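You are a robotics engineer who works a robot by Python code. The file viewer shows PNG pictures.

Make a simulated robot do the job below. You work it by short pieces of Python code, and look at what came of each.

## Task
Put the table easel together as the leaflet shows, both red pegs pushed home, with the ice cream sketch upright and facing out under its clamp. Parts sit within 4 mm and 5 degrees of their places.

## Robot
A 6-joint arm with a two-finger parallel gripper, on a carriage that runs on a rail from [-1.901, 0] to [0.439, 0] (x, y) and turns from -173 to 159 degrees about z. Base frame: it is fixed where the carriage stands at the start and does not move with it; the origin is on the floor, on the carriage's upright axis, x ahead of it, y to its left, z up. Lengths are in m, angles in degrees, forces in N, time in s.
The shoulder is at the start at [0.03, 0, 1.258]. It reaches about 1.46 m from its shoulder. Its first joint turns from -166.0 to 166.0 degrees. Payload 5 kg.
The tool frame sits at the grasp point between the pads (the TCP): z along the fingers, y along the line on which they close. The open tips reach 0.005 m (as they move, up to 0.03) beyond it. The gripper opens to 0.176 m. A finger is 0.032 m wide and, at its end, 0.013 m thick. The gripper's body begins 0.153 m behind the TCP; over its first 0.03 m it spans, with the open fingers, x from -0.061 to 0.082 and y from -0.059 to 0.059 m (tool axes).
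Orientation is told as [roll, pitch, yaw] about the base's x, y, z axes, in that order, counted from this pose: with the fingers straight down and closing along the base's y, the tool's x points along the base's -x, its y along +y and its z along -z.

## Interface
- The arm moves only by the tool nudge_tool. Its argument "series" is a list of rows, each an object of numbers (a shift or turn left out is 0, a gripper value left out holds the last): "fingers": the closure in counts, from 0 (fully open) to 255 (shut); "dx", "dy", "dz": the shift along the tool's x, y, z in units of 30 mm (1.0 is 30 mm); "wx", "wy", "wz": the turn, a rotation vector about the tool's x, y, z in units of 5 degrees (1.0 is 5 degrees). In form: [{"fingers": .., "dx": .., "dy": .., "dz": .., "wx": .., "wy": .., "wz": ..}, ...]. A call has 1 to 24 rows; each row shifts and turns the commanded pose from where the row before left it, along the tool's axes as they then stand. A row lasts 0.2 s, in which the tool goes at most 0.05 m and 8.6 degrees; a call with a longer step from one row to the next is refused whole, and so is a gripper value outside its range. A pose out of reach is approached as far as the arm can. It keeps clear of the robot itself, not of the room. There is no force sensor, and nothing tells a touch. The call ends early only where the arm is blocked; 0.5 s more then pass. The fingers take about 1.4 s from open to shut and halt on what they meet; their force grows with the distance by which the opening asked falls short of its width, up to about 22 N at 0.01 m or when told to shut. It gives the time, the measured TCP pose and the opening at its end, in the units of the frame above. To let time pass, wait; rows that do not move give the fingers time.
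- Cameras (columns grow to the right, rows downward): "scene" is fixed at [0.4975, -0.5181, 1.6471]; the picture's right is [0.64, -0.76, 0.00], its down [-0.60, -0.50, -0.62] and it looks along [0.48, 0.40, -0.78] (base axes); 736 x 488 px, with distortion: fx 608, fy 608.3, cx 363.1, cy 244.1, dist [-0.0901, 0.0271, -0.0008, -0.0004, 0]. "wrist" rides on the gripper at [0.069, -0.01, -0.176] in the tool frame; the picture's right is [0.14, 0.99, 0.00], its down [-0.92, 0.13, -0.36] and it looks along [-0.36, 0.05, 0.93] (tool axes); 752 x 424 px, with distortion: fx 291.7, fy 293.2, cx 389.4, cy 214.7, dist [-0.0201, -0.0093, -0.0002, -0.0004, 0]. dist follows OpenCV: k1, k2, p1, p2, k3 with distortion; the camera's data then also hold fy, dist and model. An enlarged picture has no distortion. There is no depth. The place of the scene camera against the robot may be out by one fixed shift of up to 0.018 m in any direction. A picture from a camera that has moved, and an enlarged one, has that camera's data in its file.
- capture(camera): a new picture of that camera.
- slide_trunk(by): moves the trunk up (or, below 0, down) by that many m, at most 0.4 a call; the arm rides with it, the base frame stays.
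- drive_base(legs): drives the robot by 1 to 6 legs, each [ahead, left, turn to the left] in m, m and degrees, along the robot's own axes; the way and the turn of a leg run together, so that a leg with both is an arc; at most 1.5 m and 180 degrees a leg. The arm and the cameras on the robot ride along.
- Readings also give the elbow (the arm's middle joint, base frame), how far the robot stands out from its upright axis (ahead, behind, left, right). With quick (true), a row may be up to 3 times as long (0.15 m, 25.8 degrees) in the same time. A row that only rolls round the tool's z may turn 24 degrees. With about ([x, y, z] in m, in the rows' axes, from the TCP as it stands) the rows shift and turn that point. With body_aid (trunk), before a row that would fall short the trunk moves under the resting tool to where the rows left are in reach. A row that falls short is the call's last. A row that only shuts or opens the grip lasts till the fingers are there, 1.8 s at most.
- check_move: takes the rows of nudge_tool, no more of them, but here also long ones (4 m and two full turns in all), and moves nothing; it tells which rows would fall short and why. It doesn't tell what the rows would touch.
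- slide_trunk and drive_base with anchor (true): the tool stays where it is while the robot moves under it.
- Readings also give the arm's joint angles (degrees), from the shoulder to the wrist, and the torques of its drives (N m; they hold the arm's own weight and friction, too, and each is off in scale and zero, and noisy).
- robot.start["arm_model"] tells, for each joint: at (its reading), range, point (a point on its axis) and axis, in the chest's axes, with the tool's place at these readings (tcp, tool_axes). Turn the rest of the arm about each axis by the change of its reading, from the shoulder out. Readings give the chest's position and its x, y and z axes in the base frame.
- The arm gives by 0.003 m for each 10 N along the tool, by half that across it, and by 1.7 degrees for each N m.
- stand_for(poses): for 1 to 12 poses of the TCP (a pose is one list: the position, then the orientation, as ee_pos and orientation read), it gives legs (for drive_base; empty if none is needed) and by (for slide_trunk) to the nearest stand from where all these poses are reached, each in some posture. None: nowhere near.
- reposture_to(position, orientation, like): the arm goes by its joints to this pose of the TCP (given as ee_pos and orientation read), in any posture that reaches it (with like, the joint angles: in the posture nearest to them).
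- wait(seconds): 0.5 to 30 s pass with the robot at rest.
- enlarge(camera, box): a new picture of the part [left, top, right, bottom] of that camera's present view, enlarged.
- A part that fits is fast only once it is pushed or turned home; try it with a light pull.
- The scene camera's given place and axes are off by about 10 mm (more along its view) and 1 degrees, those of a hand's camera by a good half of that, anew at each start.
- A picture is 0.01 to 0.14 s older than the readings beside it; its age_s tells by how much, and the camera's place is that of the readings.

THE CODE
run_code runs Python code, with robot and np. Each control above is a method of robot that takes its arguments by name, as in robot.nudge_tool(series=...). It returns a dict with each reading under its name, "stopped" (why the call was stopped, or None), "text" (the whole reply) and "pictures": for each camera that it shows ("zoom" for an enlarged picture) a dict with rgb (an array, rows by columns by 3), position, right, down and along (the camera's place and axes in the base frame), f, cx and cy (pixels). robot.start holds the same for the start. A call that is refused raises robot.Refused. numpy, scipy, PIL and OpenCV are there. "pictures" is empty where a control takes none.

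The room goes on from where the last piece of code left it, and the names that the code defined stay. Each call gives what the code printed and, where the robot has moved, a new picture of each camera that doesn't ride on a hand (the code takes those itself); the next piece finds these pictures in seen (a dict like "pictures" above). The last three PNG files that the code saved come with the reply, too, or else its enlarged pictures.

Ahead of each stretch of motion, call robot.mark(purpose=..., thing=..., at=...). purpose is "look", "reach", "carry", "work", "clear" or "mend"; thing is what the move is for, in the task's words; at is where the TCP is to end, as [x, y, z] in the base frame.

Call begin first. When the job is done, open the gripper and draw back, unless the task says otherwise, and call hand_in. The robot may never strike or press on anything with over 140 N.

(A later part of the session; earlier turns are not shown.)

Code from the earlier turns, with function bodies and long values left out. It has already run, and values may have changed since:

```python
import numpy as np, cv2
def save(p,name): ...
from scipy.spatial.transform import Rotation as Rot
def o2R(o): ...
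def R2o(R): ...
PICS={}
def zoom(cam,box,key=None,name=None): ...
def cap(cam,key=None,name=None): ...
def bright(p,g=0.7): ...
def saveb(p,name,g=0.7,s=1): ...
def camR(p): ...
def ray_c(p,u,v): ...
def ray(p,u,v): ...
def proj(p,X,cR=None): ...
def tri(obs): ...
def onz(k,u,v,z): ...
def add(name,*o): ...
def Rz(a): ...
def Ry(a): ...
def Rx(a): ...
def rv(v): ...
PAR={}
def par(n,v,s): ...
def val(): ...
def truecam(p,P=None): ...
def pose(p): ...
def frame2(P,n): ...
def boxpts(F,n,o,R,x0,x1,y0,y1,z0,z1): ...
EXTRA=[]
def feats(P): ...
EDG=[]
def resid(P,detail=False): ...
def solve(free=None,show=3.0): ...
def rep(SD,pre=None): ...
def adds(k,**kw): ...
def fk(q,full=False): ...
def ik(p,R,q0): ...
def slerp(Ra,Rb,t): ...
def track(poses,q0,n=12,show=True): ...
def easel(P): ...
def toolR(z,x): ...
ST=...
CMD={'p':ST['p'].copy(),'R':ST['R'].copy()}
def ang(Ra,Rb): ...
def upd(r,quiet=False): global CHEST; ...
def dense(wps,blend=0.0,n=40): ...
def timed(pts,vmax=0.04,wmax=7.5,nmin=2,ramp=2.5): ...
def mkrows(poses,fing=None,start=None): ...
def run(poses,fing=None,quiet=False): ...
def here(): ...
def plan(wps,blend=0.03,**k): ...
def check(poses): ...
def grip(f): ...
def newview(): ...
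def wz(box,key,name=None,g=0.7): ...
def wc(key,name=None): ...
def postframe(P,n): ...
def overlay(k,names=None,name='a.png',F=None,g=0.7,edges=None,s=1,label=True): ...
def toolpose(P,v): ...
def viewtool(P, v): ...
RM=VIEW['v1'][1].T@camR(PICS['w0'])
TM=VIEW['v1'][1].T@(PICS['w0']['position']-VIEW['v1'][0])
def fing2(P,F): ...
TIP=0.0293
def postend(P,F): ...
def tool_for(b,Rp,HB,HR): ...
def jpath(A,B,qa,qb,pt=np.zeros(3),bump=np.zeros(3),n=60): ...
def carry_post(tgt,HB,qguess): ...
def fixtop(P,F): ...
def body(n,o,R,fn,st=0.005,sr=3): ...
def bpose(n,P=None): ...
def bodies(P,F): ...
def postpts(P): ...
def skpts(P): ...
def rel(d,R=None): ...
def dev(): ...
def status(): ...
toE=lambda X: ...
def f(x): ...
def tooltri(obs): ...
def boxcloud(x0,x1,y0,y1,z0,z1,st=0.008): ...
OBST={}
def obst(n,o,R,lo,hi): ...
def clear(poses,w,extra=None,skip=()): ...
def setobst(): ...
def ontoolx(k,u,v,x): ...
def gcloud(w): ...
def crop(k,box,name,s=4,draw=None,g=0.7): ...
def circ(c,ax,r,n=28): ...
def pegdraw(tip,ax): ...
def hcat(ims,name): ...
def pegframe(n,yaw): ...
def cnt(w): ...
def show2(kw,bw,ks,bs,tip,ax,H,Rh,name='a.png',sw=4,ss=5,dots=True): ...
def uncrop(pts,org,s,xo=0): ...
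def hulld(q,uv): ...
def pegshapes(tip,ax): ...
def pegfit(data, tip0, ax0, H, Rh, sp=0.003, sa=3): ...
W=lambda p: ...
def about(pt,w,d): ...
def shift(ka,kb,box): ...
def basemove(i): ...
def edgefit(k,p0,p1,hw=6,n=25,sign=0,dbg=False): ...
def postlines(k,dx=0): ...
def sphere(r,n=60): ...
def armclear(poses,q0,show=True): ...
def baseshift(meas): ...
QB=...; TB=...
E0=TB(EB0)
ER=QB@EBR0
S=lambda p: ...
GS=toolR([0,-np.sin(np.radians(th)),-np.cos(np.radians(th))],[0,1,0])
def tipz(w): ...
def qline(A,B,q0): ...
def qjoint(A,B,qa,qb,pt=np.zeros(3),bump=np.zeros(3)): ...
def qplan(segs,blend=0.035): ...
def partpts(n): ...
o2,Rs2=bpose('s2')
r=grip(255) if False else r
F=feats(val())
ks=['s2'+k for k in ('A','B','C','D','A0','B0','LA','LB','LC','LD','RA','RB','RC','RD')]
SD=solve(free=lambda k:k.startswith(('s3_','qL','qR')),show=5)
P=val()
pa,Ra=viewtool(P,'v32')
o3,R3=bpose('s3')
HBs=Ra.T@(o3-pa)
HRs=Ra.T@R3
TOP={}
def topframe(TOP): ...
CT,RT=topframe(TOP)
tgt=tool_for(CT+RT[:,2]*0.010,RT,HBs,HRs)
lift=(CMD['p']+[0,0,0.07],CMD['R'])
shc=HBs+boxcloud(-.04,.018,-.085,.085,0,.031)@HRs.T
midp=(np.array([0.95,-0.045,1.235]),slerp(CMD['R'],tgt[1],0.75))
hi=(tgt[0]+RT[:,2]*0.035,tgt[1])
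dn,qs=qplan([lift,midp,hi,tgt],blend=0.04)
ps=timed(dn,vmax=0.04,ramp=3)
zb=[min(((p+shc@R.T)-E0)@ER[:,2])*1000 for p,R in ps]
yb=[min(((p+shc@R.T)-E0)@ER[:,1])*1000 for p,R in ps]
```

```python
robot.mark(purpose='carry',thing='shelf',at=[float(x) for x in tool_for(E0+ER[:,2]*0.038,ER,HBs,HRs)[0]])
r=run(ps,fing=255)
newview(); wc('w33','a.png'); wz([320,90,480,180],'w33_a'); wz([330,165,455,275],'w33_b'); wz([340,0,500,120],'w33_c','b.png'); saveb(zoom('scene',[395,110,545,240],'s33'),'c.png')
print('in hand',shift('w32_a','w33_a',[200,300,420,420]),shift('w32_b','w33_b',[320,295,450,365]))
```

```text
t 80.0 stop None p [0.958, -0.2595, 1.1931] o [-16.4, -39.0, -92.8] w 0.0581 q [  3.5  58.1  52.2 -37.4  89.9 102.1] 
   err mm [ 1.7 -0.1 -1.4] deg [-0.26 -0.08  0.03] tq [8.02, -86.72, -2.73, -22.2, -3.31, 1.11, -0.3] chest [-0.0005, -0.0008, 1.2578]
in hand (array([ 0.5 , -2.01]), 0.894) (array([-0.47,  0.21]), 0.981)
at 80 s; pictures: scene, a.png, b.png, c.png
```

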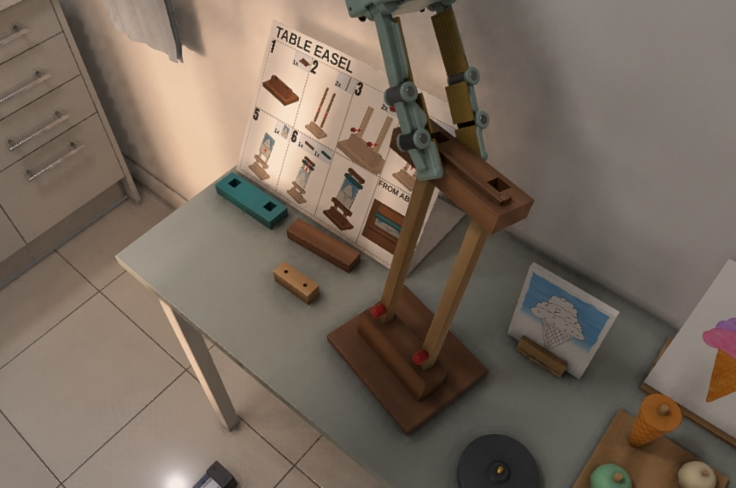

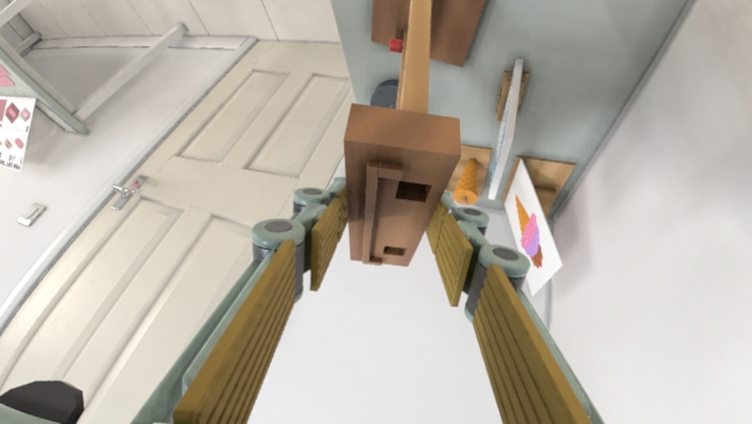

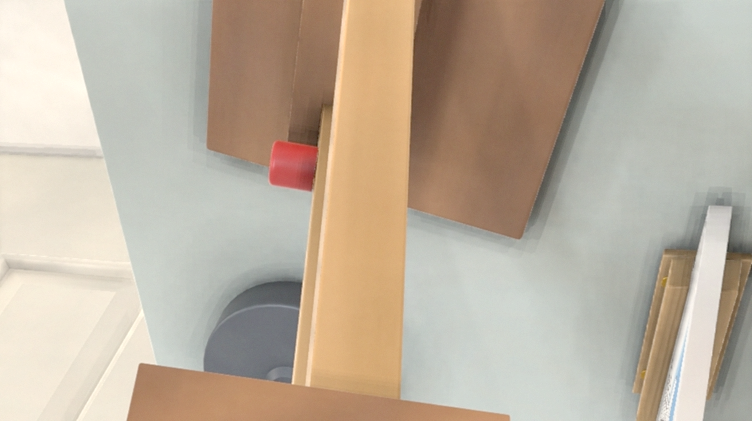

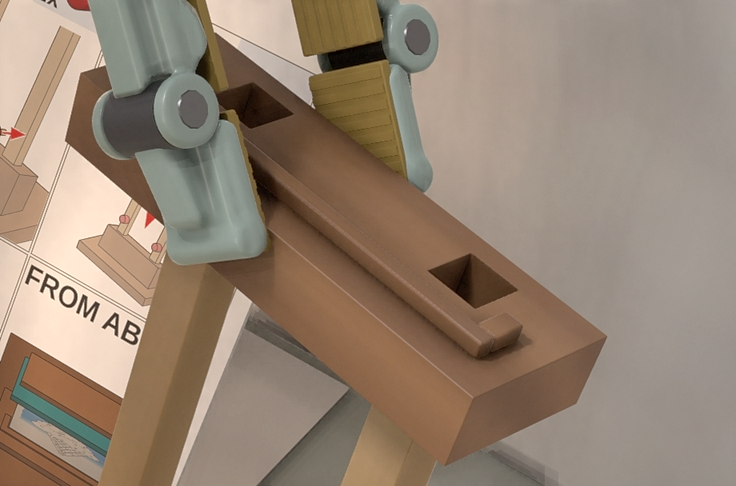

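```python
P=val(); pa,Ra=viewtool(P,'v33'); body('s4',pa+Ra@HBs,Ra@HRs,partpts('sh'),0.003,0.5)
adds('w33_a',s4A=(112.5,232),s4B=(661.5,306),s4A0=(150.5,61),s4B0=(654.5,131))
adds('w33_b',s4LA=(400,59.5),s4LB=(528,75.5),s4LC=(502,141.5),s4LD=(387,126.5),s4RA=(345.5,309),s4RB=(429.5,319),s4RC=(418.5,348),s4RD=(339.5,340),s4C=(435.5,390),s4D=(213.5,363))
adds('s33',s4A=(80,72),s4A0=(66,141),s4D=(472,398),s4D0=(445,466),s4C=(606,337),s4C0=(577,403),s4RA=(428,269),s4RB=(469,253),s4RC=(517,290),s4RD=(476,308),s4LB=(253,82),s4LC=(294,114))
def addedge(k,a,b,p0,p1,hw=4,n=6,s=1.5): EDG.append((k,a,b,edgefit(k,p0,p1,hw,n),s))
addedge('w33_c','qLB0','qLB',(414,50),(401,380)); addedge('w33_c','qLD0','qLD',(342,10),(306,375),hw=3)
def basenow(P,F):
    for k in('baD','baC','bkD','baA','baB','bkA'): F['n'+k]=TB(F[k])
EXTRA.append(basenow); adds('w33_c',nbaD=(206,150,3),nbaC=(522,240,3))
SD=solve(free=lambda k:k.startswith(('s4_','qL','v33')),show=4); rep(SD)
P=val(); b,Rp=bpose('qL'); TOP['qL']=b+Rp[:,2]*P['pl']; CT,RT=topframe(TOP); o4,R4=bpose('s4')
def report(o4,R4):
    for n,y in(('qL',1),('qR',-1)): print(n,'hole minus top',RT.T@(o4+R4[:,1]*y*P['pitch']/2-TOP[n])*1000)
    print('rot',Rot.from_matrix(RT.T@R4).as_rotvec(degrees=True))
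report(o4,R4)
```

```text
rms 0.58 882
   ('p2A', 'w0_postA', array([1. , 4.9]))
   ('p2D', 's_postB', array([5. , 1.3]))
   ('f2Rm', 's2_f', array([-4.7, -0.7]))
   ('nbaC', 'w33_c', array([-4.3, -0. ]))
qL_tx=0.04±0.28; qL_rx=0.42±0.07; qL_ty=-0.02±0.30; qL_ry=0.00±0.06; qL_tz=0.03±0.10; qL_rz=0.05±0.27; v33_tx=0.12±0.24; v33_rx=0.00±0.05; v33_ty=-0.89±0.21; v33_ry=0.01±0.05; v33_tz=-0.33±0.27; v33_rz=0.01±0.05; s4_tx=0.40±0.21; s4_rx=-0.10±0.07; s4_ty=-0.99±0.17; s4_ry=-0.06±0.13; s4_tz=-0.40±0.19; s4_rz=-0.03±0.07
qL hole minus top [2.8694 1.5101 9.1058]
qR hole minus top [ 2.4909 -0.5601  9.2809]
rot [-0.3329 -0.1352 -0.2254]
at 80 s; pictures: none, as the robot has not moved
```

```python
c1=about(o4,RT@[0.3,0.13,0.22],RT@np.array([-2.7,-0.45,-5])/1000); c2=(c1[0]-RT[:,2]*0.022,c1[1])
r=run(plan([c1,c2],blend=0.003,vmax=0.006)); status()
newview(); wz([320,90,480,180],'w34_a'); wz([330,165,455,275],'w34_b','a.png'); saveb(zoom('scene',[395,110,545,240],'s34'),'b.png'); zoom('scene',[370,340,492,421],'s34_b')
print('in hand',shift('w33_a','w34_a',[200,300,420,420]),shift('w33_b','w34_b',[250,345,345,395]),'base',shift('s30_b','s34_b',[660,150,725,225]))
```

```text
t 81.8 stop None p [0.9477, -0.2589, 1.1691] o [-16.7, -38.4, -92.7] w 0.0581 q [  3.6  57.9  55.5 -36.9  87.4 103.6] 
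   err mm [-0.1 -0.9  0.2] deg [-0.01  0.08 -0.21] tq [8.01, -86.15, -2.38, -21.26, -3.03, 1.32, -0.48] chest [-0.0006, -0.0007, 1.2578]
  cam-tool in easel [ -6.6111  23.6898 311.3051]  dev [2.363  0.3336 0.3158] rot [-0.03  0.05 -0.13]
in hand (array([ 0.09, -0.18]), 0.992) (array([0.01, 0.03]), 1.0) base (array([ 3.11, -8.86]), 0.949)
at 82 s; pictures: scene, a.png, b.png
```

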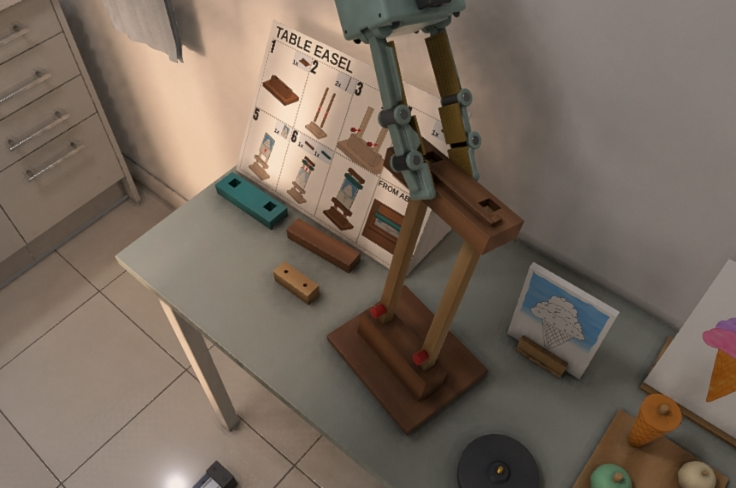

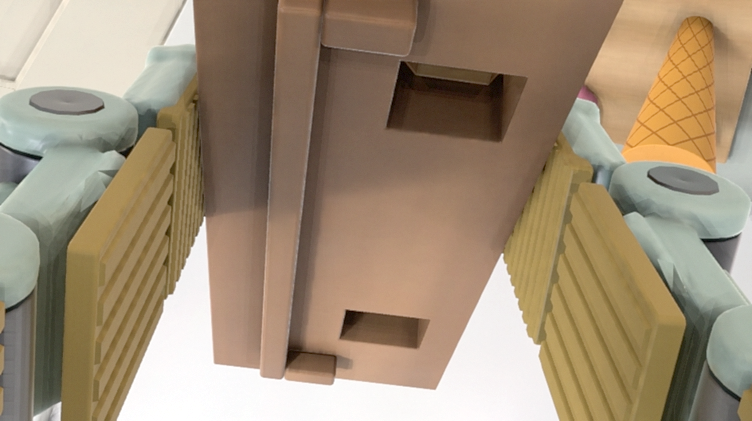

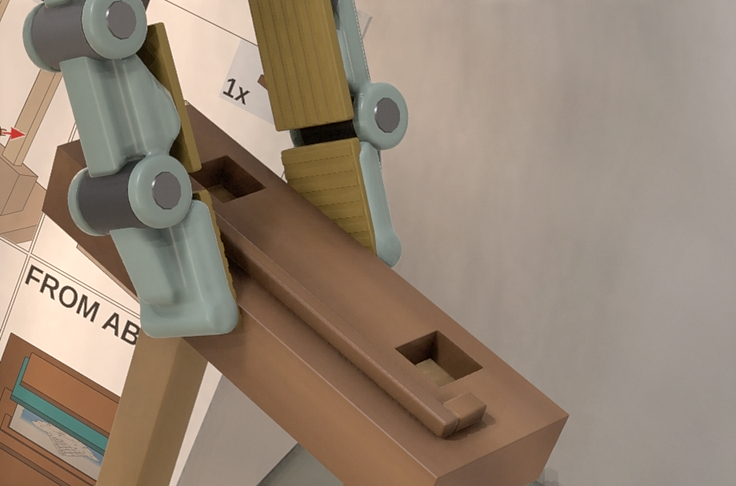

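```python
print('base',shift('s30_b','s34_b',[270,335,330,395]),shift('s30_b','s34_b',[130,440,200,486]))
def shelfnow():
    pt,Rt=dev(); return pt+Rt@HBd,Rt@HRd
# in-hand pose, relative to the camera-derived tool pose of the fitted view
p=PICS['w33']; Rt=camR(p)@RM.T; pt=np.array(p['position'])-Rt@TM; pa,Ra=viewtool(val(),'v33'); HBd=Ra.T@(o4-pa); HRd=Ra.T@R4
os_,Rs_=shelfnow(); d=ER.T@(os_-E0)*1000; print('shelf in easel',d,Rot.from_matrix(ER.T@Rs_).as_rotvec(degrees=True))
os_cmd=E0+ER@np.array([4.2,-1.2,d[2]])/1000
c1=about(os_,ER@[-0.1,-0.4,-0.05],ER@(np.array([0.5,-0.2,52])-[4.2,-1.2,d[2]])/1000)
r=run(plan([c1],blend=0,vmax=0.02,ramp=3)); status()
os_,Rs_=shelfnow(); print('shelf in easel',ER.T@(os_-E0)*1000,Rot.from_matrix(ER.T@Rs_).as_rotvec(degrees=True))
newview(); wc('w35','a.png'); wz([320,90,480,180],'w35_a'); wz([330,165,455,275],'w35_b'); saveb(zoom('scene',[330,270,490,400],'s35'),'b.png'); zoom('scene',[370,340,492,421],'s35_b')
print('in hand',shift('w33_a','w35_a',[200,300,420,420]),shift('w33_b','w35_b',[250,345,345,395]),'base',shift('s30_b','s35_b',[660,150,725,225]),shift('s30_b','s35_b',[270,335,330,395]))
```

```text
base (array([-1.36,  1.96]), 0.974) (array([ 193.  , -388.03]), 0.668)
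shelf in easel [  3.8264  -1.5648 277.768 ] [0.404  0.9296 0.1605]
t 85.0 stop None p [0.8991, -0.2454, 0.9477] o [-16.0, -38.6, -93.0] w 0.0581 q [  3.   64.5  70.3 -39.6  70.5 117.8] 
   err mm [ 0.3 -0.2 -1. ] deg [-0.04 -0.09 -0.05] tq [8.59, -87.39, -1.84, -17.02, -2.13, 2.82, -0.58] chest [-0.0004, -0.0008, 1.2578]
  cam-tool in easel [-10.428   23.7989  83.5194]  dev [ 2.4559 -0.6264 -1.5682] rot [ 0.1  -0.11  0.03]
shelf in easel [ 0.3825 -1.4162 50.0709] [0.4358 0.3727 0.27  ]
in hand (array([ 0.33, -0.69]), 0.922) (array([-0.21, -0.04]), 0.963) base (array([-0.99, -1.08]), 0.992) (array([-0.85,  0.81]), 0.987)
at 85 s; pictures: scene, a.png, b.png
```

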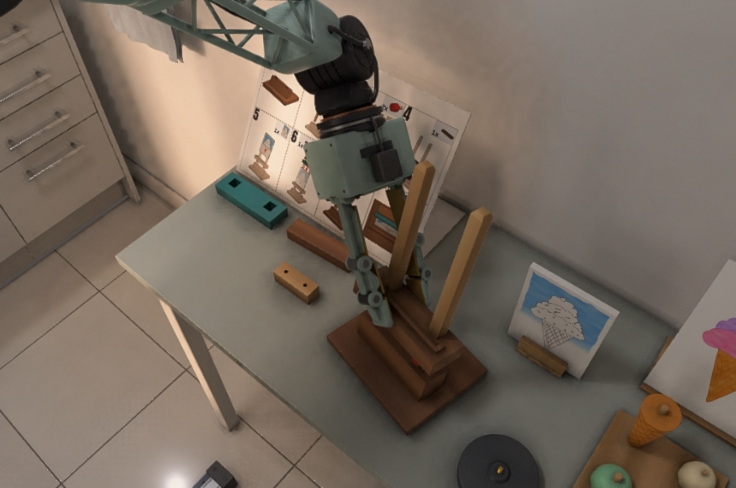

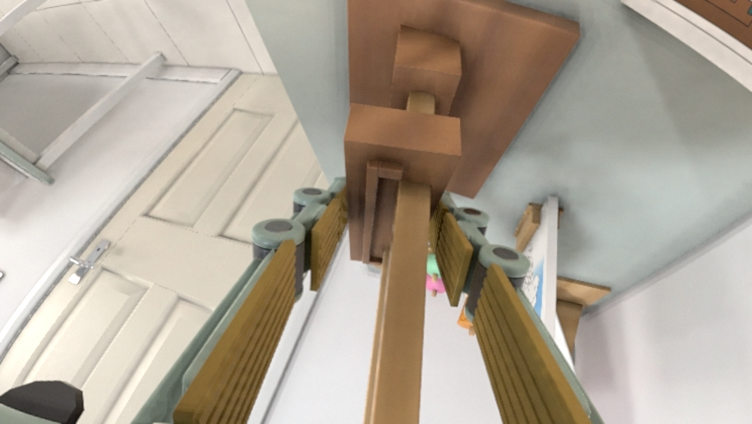

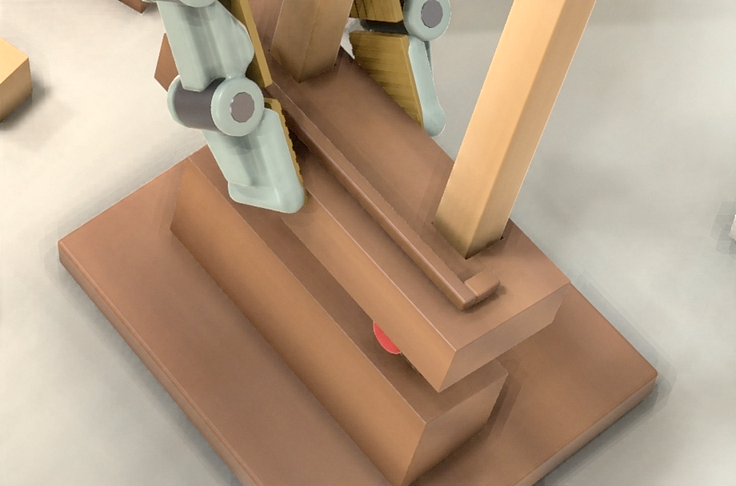

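```python
r=run(plan([rel([0,0.6,-13.5])],blend=0,vmax=0.005)); status()
os_,Rs_=shelfnow(); print('shelf in easel',ER.T@(os_-E0)*1000,Rot.from_matrix(ER.T@Rs_).as_rotvec(degrees=True))
newview(); wc('w36'); wz([320,90,480,180],'w36_a'); saveb(zoom('scene',[330,270,490,400],'s36'),'a.png'); wz([380,10,505,125],'w36_c','b.png')
print('in hand',shift('w33_a','w36_a',[200,300,420,420]))
def inbody(n,obs):
    o,R=bpose(n); X,e=tri(obs); return (R.T@(X-o)*1000).round(1),[float(x) for x in e]
def onplane(n,k,u,v,axis,c_):
    o,R=bpose(n); c,d=ray(PICS[k],u,v); c=R.T@(c-o)*1000; d=R.T@d; return (c+d*(c_-c[axis])/d[axis]).round(1)
hcat([crop('w30_b',[230,160,400,290],None,4),crop('w30_c',[180,280,340,380],None,4)],'c.png')
```

```text
t 86.5 stop None p [0.8965, -0.2446, 0.936] o [-16.1, -38.5, -93.0] w 0.0581 q [  3.   65.   70.6 -39.6  69.9 118.2] 
   err mm [ 0.3 -0.6  0.5] deg [ 0.06 -0.02 -0.11] tq [8.05, -85.98, -3.61, -17.14, -1.89, 2.52, -0.7] chest [-0.0004, -0.0007, 1.2578]
  cam-tool in easel [-11.0814  25.5763  72.9832]  dev [1.8024 0.551  1.3955] rot [ 0.11 -0.01 -0.04]
shelf in easel [-0.3567  0.3543 39.5123] [0.4454 0.4701 0.2045]
in hand (array([ 0.28, -0.74]), 0.914)
at 87 s; pictures: scene, a.png, b.png, c.png
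```

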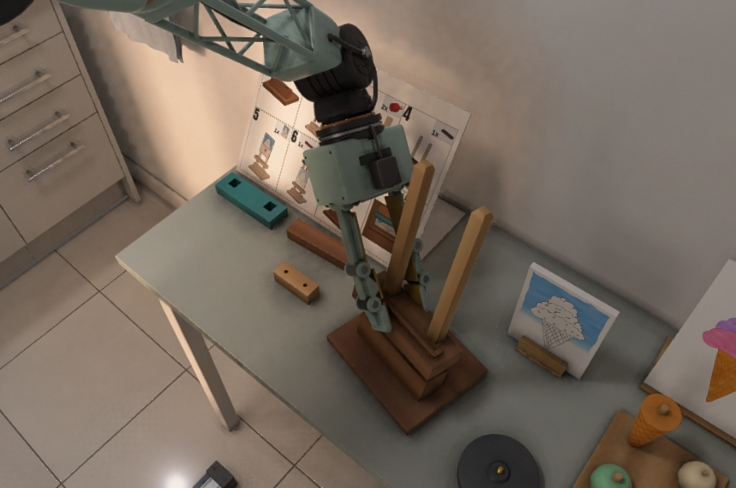

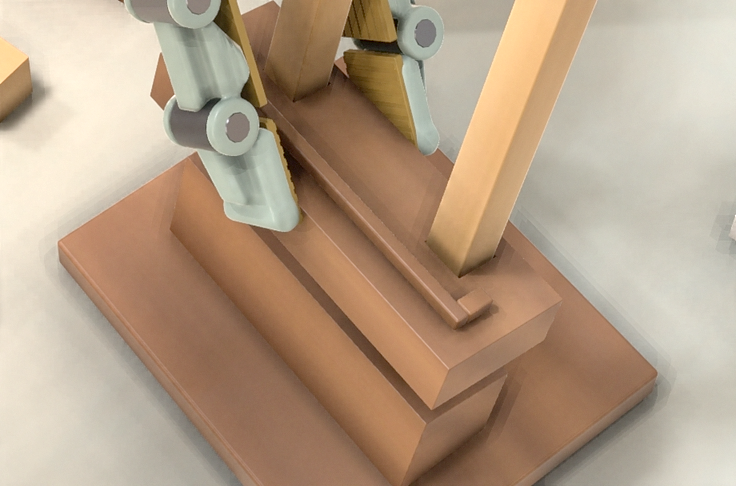

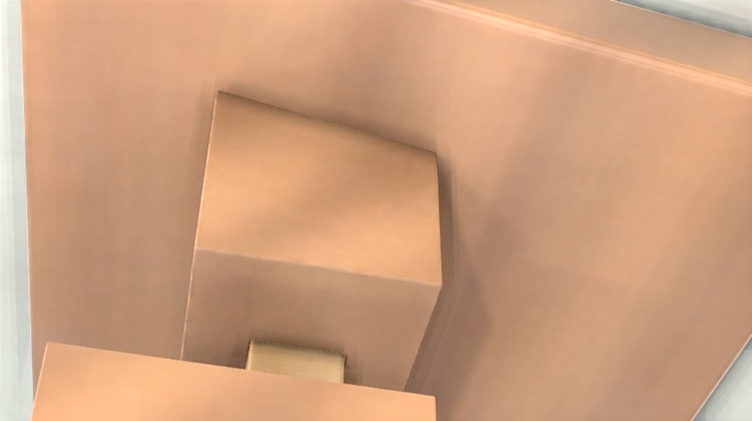

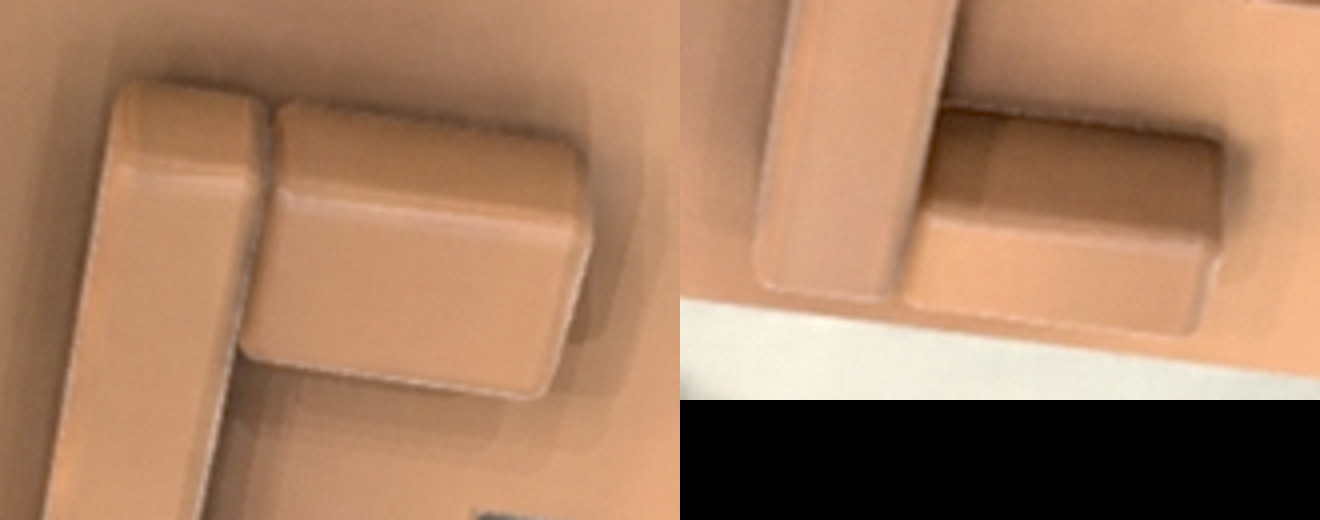

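```python
body('s5',E0+ER[:,2]*0.0385,ER,partpts('sh'),0.0006,0.5); PAR['s5_tz'][2]=0.005
adds('s36',s5D=(448,369),s5D0=(432,410),s5C=(562,300),s5A0=(150,96),s5A=(160,53))
adds('w36_c',s5A0=(47,343),s5B0=(435,397),nbkA=(196,247,2))
SD=solve(free=lambda k:k.startswith(('s5_','v36')),show=9); o5,R5=bpose('s5'); print('shelf',ER.T@(o5-E0)*1000,Rot.from_matrix(ER.T@R5).as_rotvec(degrees=True),SD['s5_tz'])
U=lambda p:tuple(uncrop([p],[230,160],4)[0]); V=lambda p:tuple(uncrop([p],[180,280],4,680)[0]); h=val()['shh']*1000
print('L stop outer foot',onplane('s2','w30_b',*U((280,100)),2,h),onplane('s2','w30_b',*U((580,142)),2,h),'lip front foot',onplane('s2','w30_b',*U((120,78)),2,h))
yo=onplane('s2','w30_b',*U((430,120)),2,h)[1]; top=onplane('s2','w30_b',*U((430,222)),1,yo); print('top edge',top)
print('L stop inner top',onplane('s2','w30_b',*U((400,380)),2,top[2]),'R stop inner foot',onplane('s2','w30_c',*V((1080,116)),2,h))
print('lip inner',onplane('s2','w30_b',*U((205,480)),2,top[2]),onplane('s2','w30_c',*V((950,20)),2,top[2]))
hcat([crop('s_teal',[380,270,560,430],None,4),crop('w30',[500,10,660,130],None,4)],'a.png')
saveb(zoom('scene',[480,250,650,390],'s_sketch2'),'b.png'); print('sketch moved?',shift('s_sketch','s_sketch2',[220,30,560,300]))
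```

```text
rms 0.58 898
shelf [-0.6554 -0.2016 38.8419] [0.6373 0.1807 0.3584] 0.0003387067199083629
L stop outer foot [-21.3  73.5  25.3] [-9.6 73.6 25.3] lip front foot [-27.5  73.4  25.3]
top edge [-15.4  73.6  31.7]
L stop inner top [-15.1  67.1  31.7] R stop inner foot [-15.3 -67.4  25.3]
lip inner [-21.7  61.7  31.7] [-21.8 -52.4  31.7]
sketch moved? (array([ 0.02, -0.02]), 0.996)
at 87 s; pictures: a.png, b.png
```

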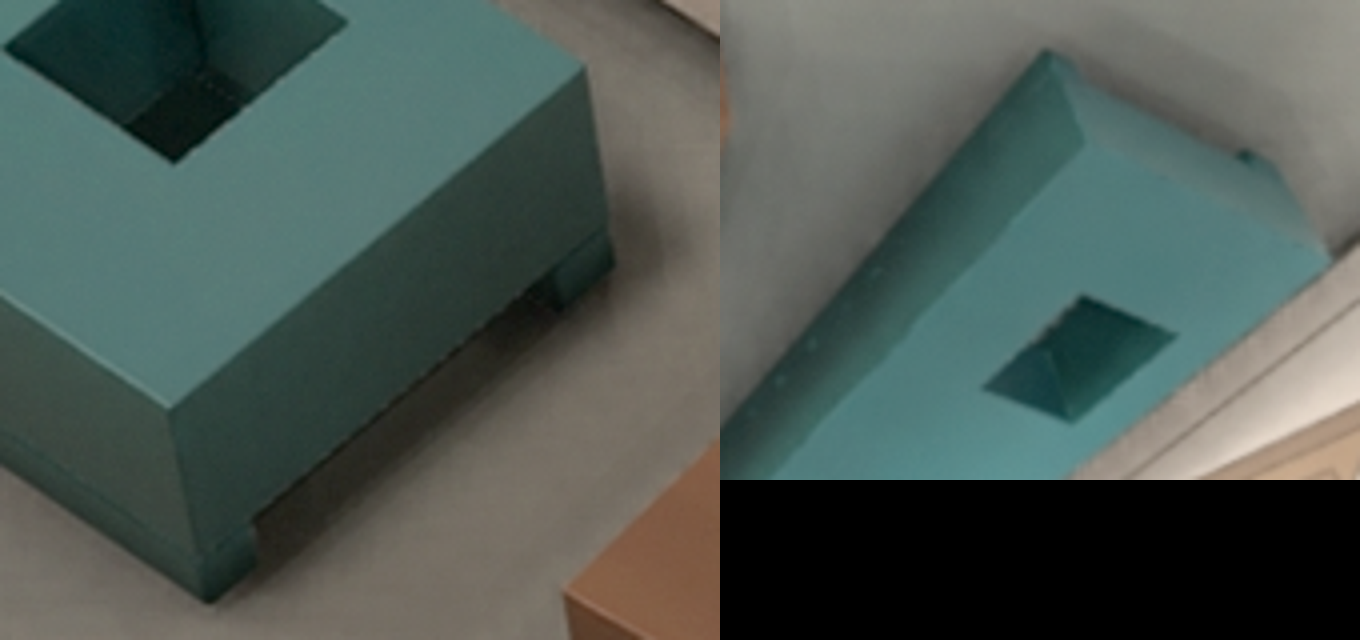

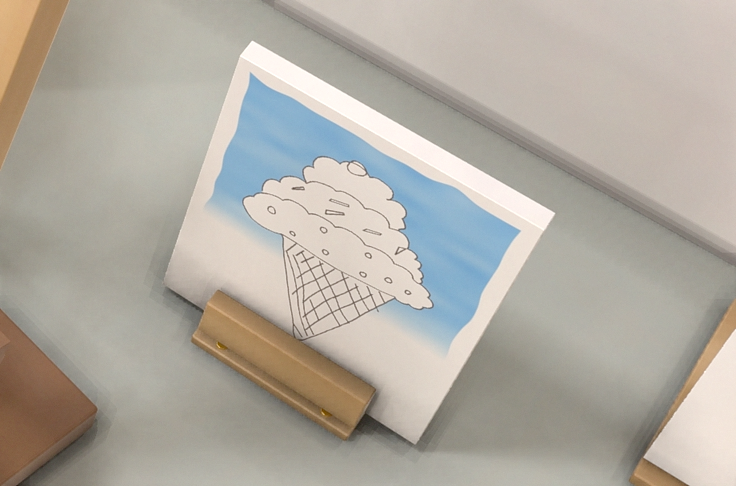

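```python
obst('shelf',E0,ER,[-.04,-.085,.038],[.018,.085,.070])
osk,Rsk=bpose('sk'); P=val(); print(osk,Rot.from_matrix(Rsk).as_euler('xyz',degrees=True))
Rsk=Rz(Rot.from_matrix(Rsk).as_euler('xyz',degrees=True)[2])
GT=toolR([0,0,-1],[0,1,0])
Rg=Rsk@GT; g=osk+np.array([0,0,P['skh']-0.026+TIP]); pre=(g+[0,0,0.05],Rg); print(g)
out=(CMD['p']-CMD['R'][:,2]*0.125,CMD['R'])
v1=(np.array([0.985,-0.15,1.17]),slerp(CMD['R'],Rg,0.45)); v2=(np.array([1.02,-0.27,1.225]),slerp(CMD['R'],Rg,0.8)); v3=(np.array([1.035,-0.42,1.19]),Rg)
dn,qs=qplan([out,v1,v2,v3,pre],blend=0.04); print(len(dn))
clear(dn[:45:2],0.072); clear(dn[45::2],0.072); armclear(dn[::3],ST['q']); ps=timed(dn,vmax=0.04,ramp=3); check(ps)
clear([(g,Rg)],0.03); armclear([(g,Rg)],qs[-1])
```

```text
[ 1.0348 -0.4358  0.806 ] [-0.0266  0.077   0.0263]
[ 1.0348 -0.4358  0.9882]
179
{'block': (38, 0, (16, 36, 30)), 'postR': (34, 0, (-16, 36, 30)), 'postL': (9, 0, (-19, 30, -85)), 'pegL': (27, 1, (16, -36, 25)), 'pegR': (45, 0, (-16, -36, 30)), 'shelf': (5, 0, (16, 36, 30))}
{'sk': (41, 66, (16, 36, 30)), 'postR': (39, 38, (16, -51, 30)), 'postL': (21, 18, (-16, -41, 30))}
 arm {'postL': (82, 0)} q min [ -1.  54.  23. -40.  70.  67.] max [ 23.  70.  70.   0.  90. 118.] end [23. 70. 33.  0. 77. 67.]
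21 rows: every row is in reach
{'sk': (10, 0, (16, 15, 5)), 'postR': (31, 0, (82, -59, -153))}
 arm {} q min [23. 72. 35.  0. 73. 67.] max [23. 72. 35.  0. 73. 67.] end [23. 72. 35.  0. 73. 67.]
at 87 s; pictures: scene
```

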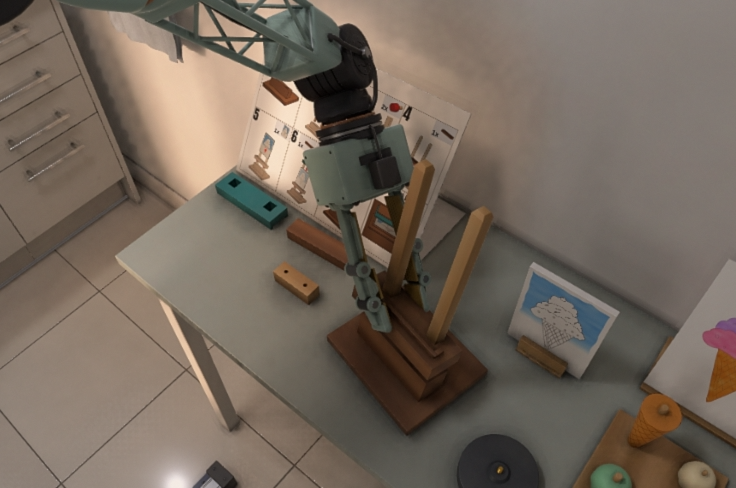

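```python
v1=(np.array([0.975,-0.135,1.195]),slerp(CMD['R'],Rg,0.45)); v2=(np.array([1.01,-0.27,1.23]),slerp(CMD['R'],Rg,0.8))
dn,qs=qplan([out,v1,v2,v3,pre],blend=0.04); clear(dn[40::2],0.072)
robot.mark(purpose='clear',thing='shelf',at=[float(x) for x in out[0]])
r=grip(cnt(0.072))
robot.mark(purpose='reach',thing='ice cream sketch',at=[float(x) for x in g])
ps=timed(dn,vmax=0.04,ramp=3); check(ps)
r=run(ps,fing=[cnt(0.072)]*11+[cnt(0.03)]*(len(ps)-11))
newview(); wc('w37','a.png'); wz([310,40,490,330],'w37_a','b.png'); saveb(zoom('scene',[330,270,490,400],'s37'),'c.png')
```

```text
{'sk': (38, 73, (16, 36, 30)), 'postR': (39, 45, (16, -51, 30)), 'postL': (29, 0, (-16, 36, 30))}
t 87.1 stop None p [0.8964, -0.2446, 0.936] o [-16.0, -38.5, -92.9] w 0.0725 q [  3.   65.   70.5 -39.6  69.8 118.2] 
   err mm [ 0.2 -0.6  0.5] deg [ 0.06 -0.1   0.05] tq [7.65, -85.95, -2.51, -17.31, -2.29, 1.53, -0.28] chest [-0.0006, -0.0007, 1.2578]
22 rows: every row is in reach
t 92.0 stop None p [1.034, -0.4367, 1.0391] o [-0.2, 0.2, -90.0] w 0.0301 q [23.5 70.4 32.6  0.  77.3 66.5] 
   err mm [-0.8 -0.9  0.9] deg [ 0.2   0.2  -0.03] tq [8.41, -91.66, -2.48, -24.54, -0.83, -0.21, -0.37] chest [-0.0007, -0.0006, 1.2578]
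at 92 s; pictures: scene, a.png, b.png, c.png
```

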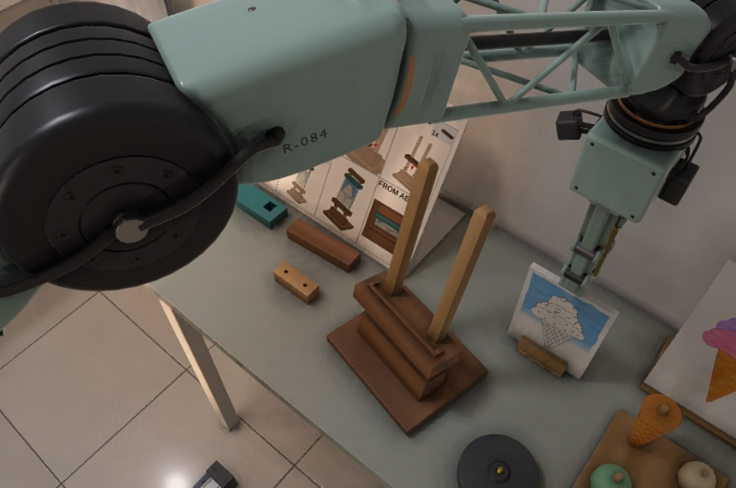

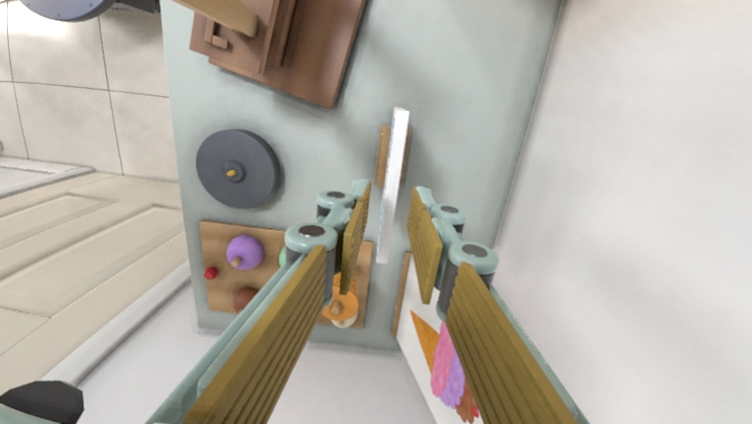

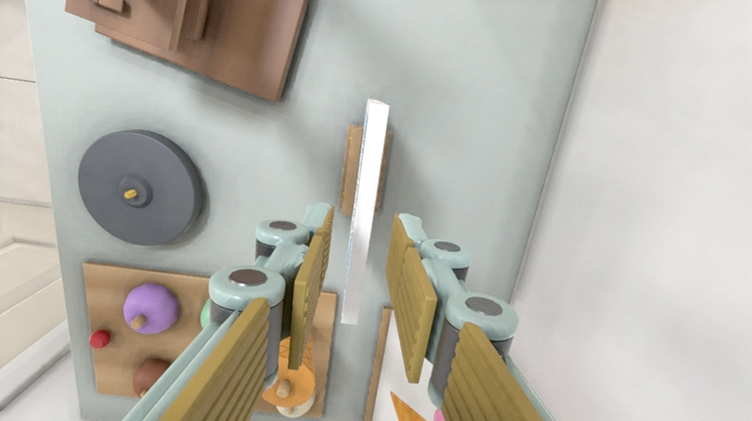

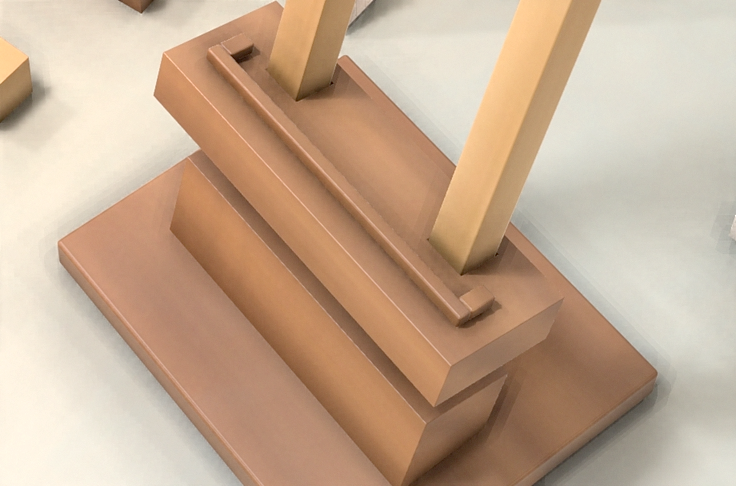

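```python
wz([340,85,465,155],'w37_b'); wz([325,210,450,280],'w37_c'); F=feats(val())
ks=['skA','skB','skC','skD','skA0','skB0']
overlay('w37_b',ks,'a.png',F,label=False); overlay('w37_c',ks,'b.png',F,label=False)
for k in('w37_b','w37_c'): print({n:tuple(int(x) for x in proj(PICS[k],F[n])[0].round(0)) for n in ks})
zoom('scene',[395,150,517,231],'s37_d'); saveb(PICS['s37_d'],'c.png')
pa,Ra=viewtool(val(),ST['view']); print(ST['view'],(pa-CMD['p'])*1000)
```

```text
{'skA': (336, 155), 'skB': (411, 165), 'skC': (280, 1060), 'skD': (217, 1053), 'skA0': (325, 135), 'skB0': (368, 141)}
{'skA': (426, -595), 'skB': (502, -584), 'skC': (370, 314), 'skD': (307, 306), 'skA0': (415, -615), 'skB0': (458, -609)}
v37 [-0.1991  0.2439  3.0045]
at 92 s; pictures: a.png, b.png, c.png
```

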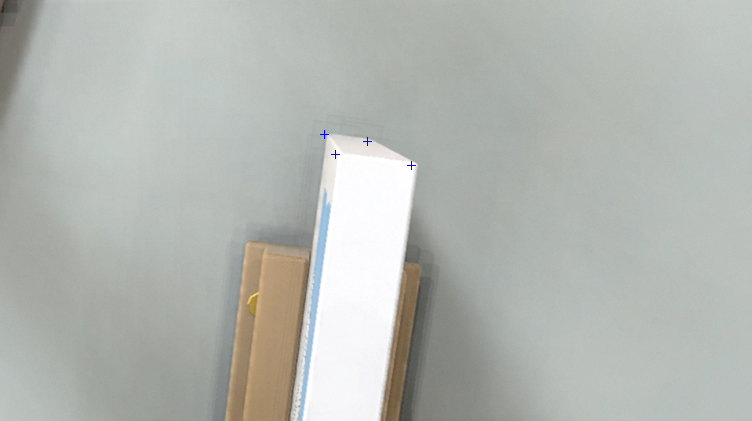

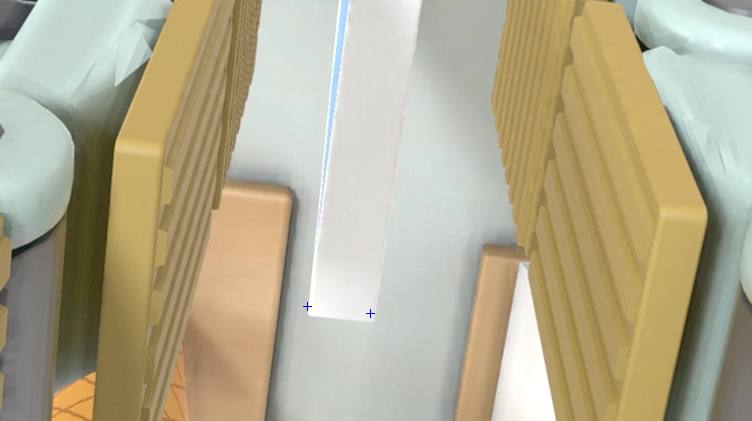

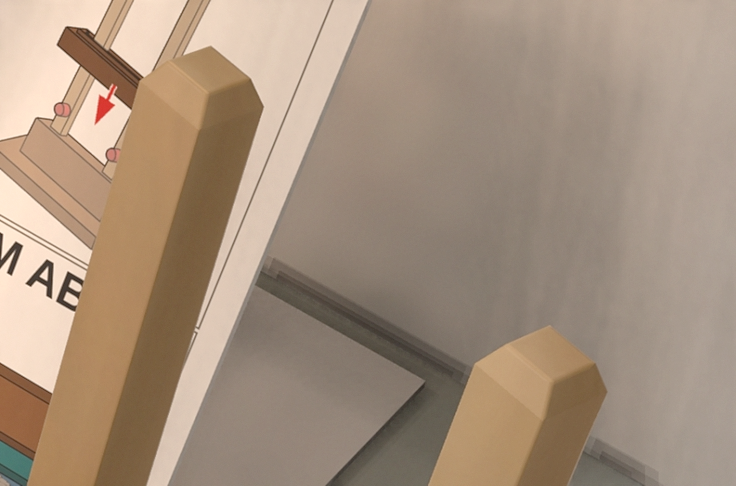

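```python
adds('w37_b',skA=(338,153),skB=(416,163),skA0=(327,133,2),skB0=(371,138,2)); adds('w37_c',skD=(307,315),skC=(375,322))
body('s6',o5,R5,partpts('sh'),0.0006,1.0); PAR['s6_tz'][2]=0.0004
adds('s37',s6A=(163,52),s6A0=(154,95),s6D=(451,366),s6D0=(435,407),s6C=(565,297),s6B=(277,1,2))
for n,m in(('rL','qL'),('rR','qR')):
    b,Rp=bpose(m); body(n,b,Rp,postpts,0.0003,0.8); PAR[n+'_tz'][2]=0.0001; PAR[n+'_rz'][2]=0.3
adds('s37_d',rLA=(138,83,2),rLD=(198,131,2),rLC=(264,107,2),rLb=(211,45,2),rLc=(251,78,2),rRA=(473,364,2),rRD=(545,419,2),rRC=(607,392,2),rRb=(549,325,2),rRc=(595,363,2))
SD=solve(free=lambda k:k.startswith(('s6_','v37','sk','rL','rR')),show=9); rep(SD,('sk','v37'))
P=val(); o6,R6=bpose('s6'); print('shelf',ER.T@(o6-E0)*1000,Rot.from_matrix(ER.T@R6).as_rotvec(degrees=True))
for n,m in(('rL','qL'),('rR','qR')):
    b,Rp=bpose(n); TOP[m]=b+Rp[:,2]*P['pl']; print(n,'top',ER.T@(TOP[m]-E0)*1000)
CT,RT=topframe(TOP)
osk,Rsk=bpose('sk'); pa,Ra=viewtool(P,'v37'); off=pa-CMD['p']; print(off*1000)
g=osk+Rsk[:,2]*(P['skh']-0.026)+[0,0,TIP]
r=run(plan([(g-off*[0.7,0.7,0.3],Rg)],vmax=0.018))
newview(); wz([340,85,465,155],'w38_b'); wz([310,165,470,300],'w38_c','a.png'); pa,Ra=viewtool(val(),ST['view']); print('sketch in tool',Ra.T@(osk+Rsk[:,2]*P['skh']-pa)*1000)
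```

```text
rms 0.59 942
skw=130.16±0.21; skh=179.36±0.47; skt=9.84±0.14; sk_tx=4.72±0.30; sk_rx=0.01±0.07; sk_ty=-2.85±0.24; sk_ry=0.04±0.09; sk_tz=1.11±0.42; sk_rz=0.09±0.08; v37_tx=-0.43±0.25; v37_rx=0.01±0.05; v37_ty=-0.02±0.24; v37_ry=0.03±0.05; v37_tz=-0.75±0.35; v37_rz=-0.01±0.06
shelf [ 0.2338 -0.6645 38.9895] [-0.0306  0.7472  0.119 ]
rL top [  3.913   48.489  294.6096]
rR top [  4.4653 -47.6754 294.5631]
[-0.7329  0.2567  2.2397]
t 93.5 stop None p [1.0352, -0.4371, 0.9867] o [-0.2, 0.2, -90.0] w 0.0301 q [23.5 72.8 33.3  0.  74.2 66.5] 
   err mm [-0.2 -1.1 -1.4] deg [ 0.2   0.2  -0.03] tq [7.74, -94.18, -1.15, -22.34, -0.65, -0.32, -0.55] chest [-0.0005, -0.0008, 1.2578]
sketch in tool [ 1.2402 -1.3802  2.3767]
at 93 s; pictures: scene, a.png
```

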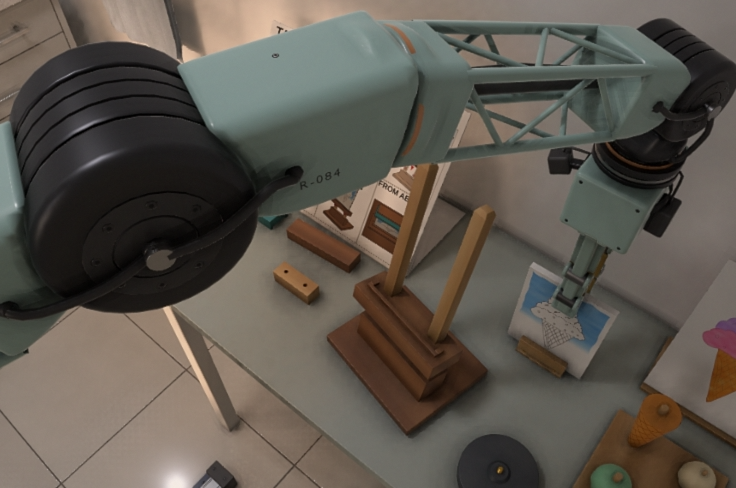

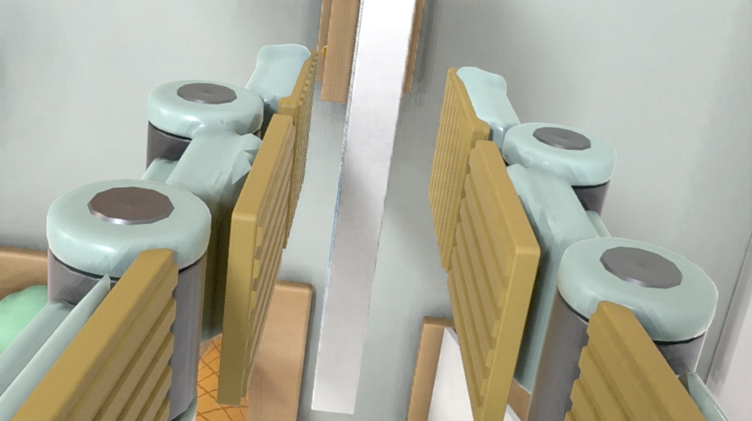

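```python
print([ontoolx('w38_c',*uv,-0.064).round(1) for uv in((312,410),(354,414))])
h=(CMD['p']-CMD['R'][:,1]*0.001,CMD['R'])
r=run([h]*5,fing=[cnt(.022),cnt(.015),cnt(.008),255,255])
newview(); wz([340,85,465,155],'w39_b','a.png'); wz([310,165,470,300],'w39_c','b.png'); wc('w39')
P=val(); pa,Ra=viewtool(P,ST['view']); HBk=Ra.T@(osk-pa); HRk=Ra.T@Rsk; print(HBk,Rot.from_matrix(HRk@GT).as_rotvec(degrees=True)); HBk[1]=0; HRk=GT.T
obst('holder',[1.0348,-0.4358,0.801],np.eye(3),[-.022,-.036,0],[.022,.036,.035]); OBST.pop('sk')
RK=RT.copy(); tgt=tool_for(o6+R6@np.array([-0.019,0,0.0253+0.0064+0.008]),RK,HBk,HRk); print(tgt[0])
up=(CMD['p']+[0,0,0.06],CMD['R']); v1=(np.array([1.0,-0.46,1.13]),CMD['R']); v2=(np.array([0.885,-0.445,1.15]),slerp(CMD['R'],tgt[1],0.7)); v3=(tgt[0]-RK[:,0]*0.05+[0,0,0.005],tgt[1])
dn,qs=qplan([up,v1,v2,v3,tgt],blend=0.04); skc=HBk+boxcloud(-.005,.005,-.065,.065,0,.18)@HRk.T
clear(dn[12:-6:2],0.01,skc); armclear(dn[::3],ST['q']); ps=timed(dn,vmax=0.035,ramp=3); check(ps)
```

```text
[array([-64. ,  -6.5,   2.5]), array([-64. ,   3.5,   2.8])]
t 95.5 stop None p [1.034, -0.436, 0.9894] o [-0.2, -0.1, -90.0] w 0.0098 q [23.5 72.1 34.9 -0.1 73.1 66.5] 
   err mm [-0.4 -0.   1.3] deg [-0.1   0.2  -0.03] tq [6.99, -92.5, -3.38, -22.76, -0.91, -0.29, -0.33] chest [-0.0006, -0.0007, 1.2578]
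[ 0.0012 -0.0004  0.1829] [-0.1113  0.028  -0.1097]
[ 0.9256 -0.2784  1.1222]
{'table': (52, 0, (-64, -5, 183)), 'postR': (5, 40, (19, 34, -10)), 'postL': (19, 52, (19, 34, -27)), 'pegL': (46, 52, (50, 5, 183)), 'pegR': (46, 52, (-48, 5, 183)), 'shelf': (12, 52, (66, 5, 183)), 'holder': (17, 0, (-31, -5, 183))}
 arm {} q min [17. 51. 33. -2. 73. 65.] max [26. 72. 66.  0. 80. 86.] end [17. 55. 57. -1. 80. 86.]
17 rows: every row is in reach
at 96 s; pictures: scene, a.png, b.png
```

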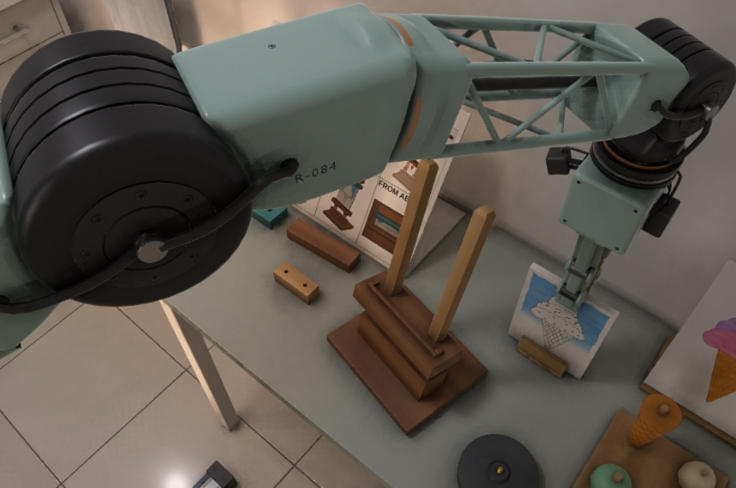

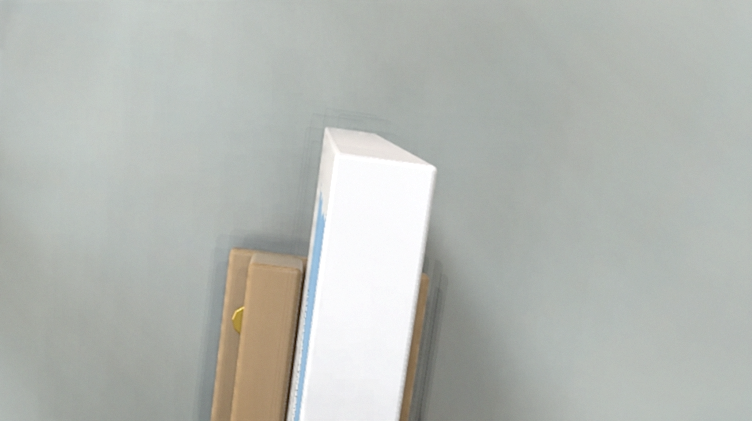

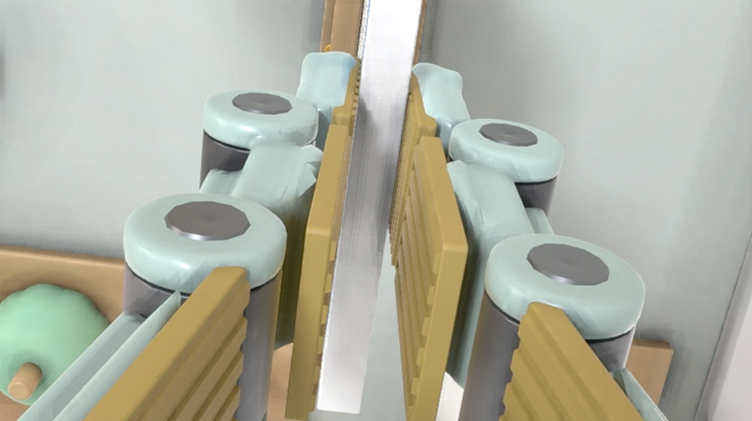

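```python
v1=(np.array([0.99,-0.465,1.13]),CMD['R']); v2=(np.array([0.845,-0.44,1.145]),slerp(CMD['R'],tgt[1],0.7)); v3=(tgt[0]-RK[:,0]*0.075+[0,0,0.003],tgt[1])
dn,qs=qplan([up,v1,v2,v3,tgt],blend=0.035)
clear(dn[12:-10:2],0.01,skc); armclear(dn[::3],ST['q']); ps=timed(dn,vmax=0.032,ramp=4); check(ps)
print(np.array([p-CMD['p'] for p,R in ps[:6]])*1000)
robot.mark(purpose='carry',thing='ice cream sketch',at=[float(x) for x in tgt[0]-RK[:,2]*0.0144+RK[:,0]*0.004])
r=run(ps)
newview(); wc('w40','a.png'); wz([340,85,465,155],'w40_b','b.png'); wz([310,165,470,300],'w40_c'); saveb(zoom('scene',[345,170,520,375],'s40'),'c.png'); zoom('scene',[360,290,482,371],'s40_b'); zoom('scene',[340,240,462,321],'s40_c'); zoom('scene',[385,165,507,246],'s40_d')
```

```text
{'table': (52, 0, (-64, -5, 183)), 'postR': (25, 57, (-19, 34, -27)), 'postL': (26, 57, (19, 34, -27)), 'pegL': (53, 57, (42, 5, 183)), 'pegR': (53, 57, (-48, 5, 183)), 'shelf': (22, 57, (-64, 5, 183)), 'holder': (17, 0, (-31, -5, 183))}
 arm {} q min [17. 48. 33. -2. 72. 65.] max [27. 72. 72.  0. 79. 86.] end [17. 54. 59. -1. 79. 86.]
21 rows: every row is in reach
[[  0.0046  -0.002    3.8547]
 [  0.0467  -0.0202  15.4186]
 [ -0.0793  -0.2487  34.6838]
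 [ -4.3605  -3.0599  61.1089]
 [-15.3833 -10.3623  88.8658]
 [-29.4593 -19.5183 114.7303]]
t 100.1 stop None p [0.9262, -0.2801, 1.1226] o [-12.6, 0.0, -103.0] w 0.0098 q [17.  55.4 57.5 -0.9 79.7 86.2] 
   err mm [ 0.6 -1.7  0.4] deg [-0.03 -0.12  0.04] tq [7.33, -86.08, -2.82, -21.96, -0.87, 0.59, -0.5] chest [-0.0005, -0.0007, 1.2578]
at 100 s; pictures: scene, a.png, b.png, c.png
```

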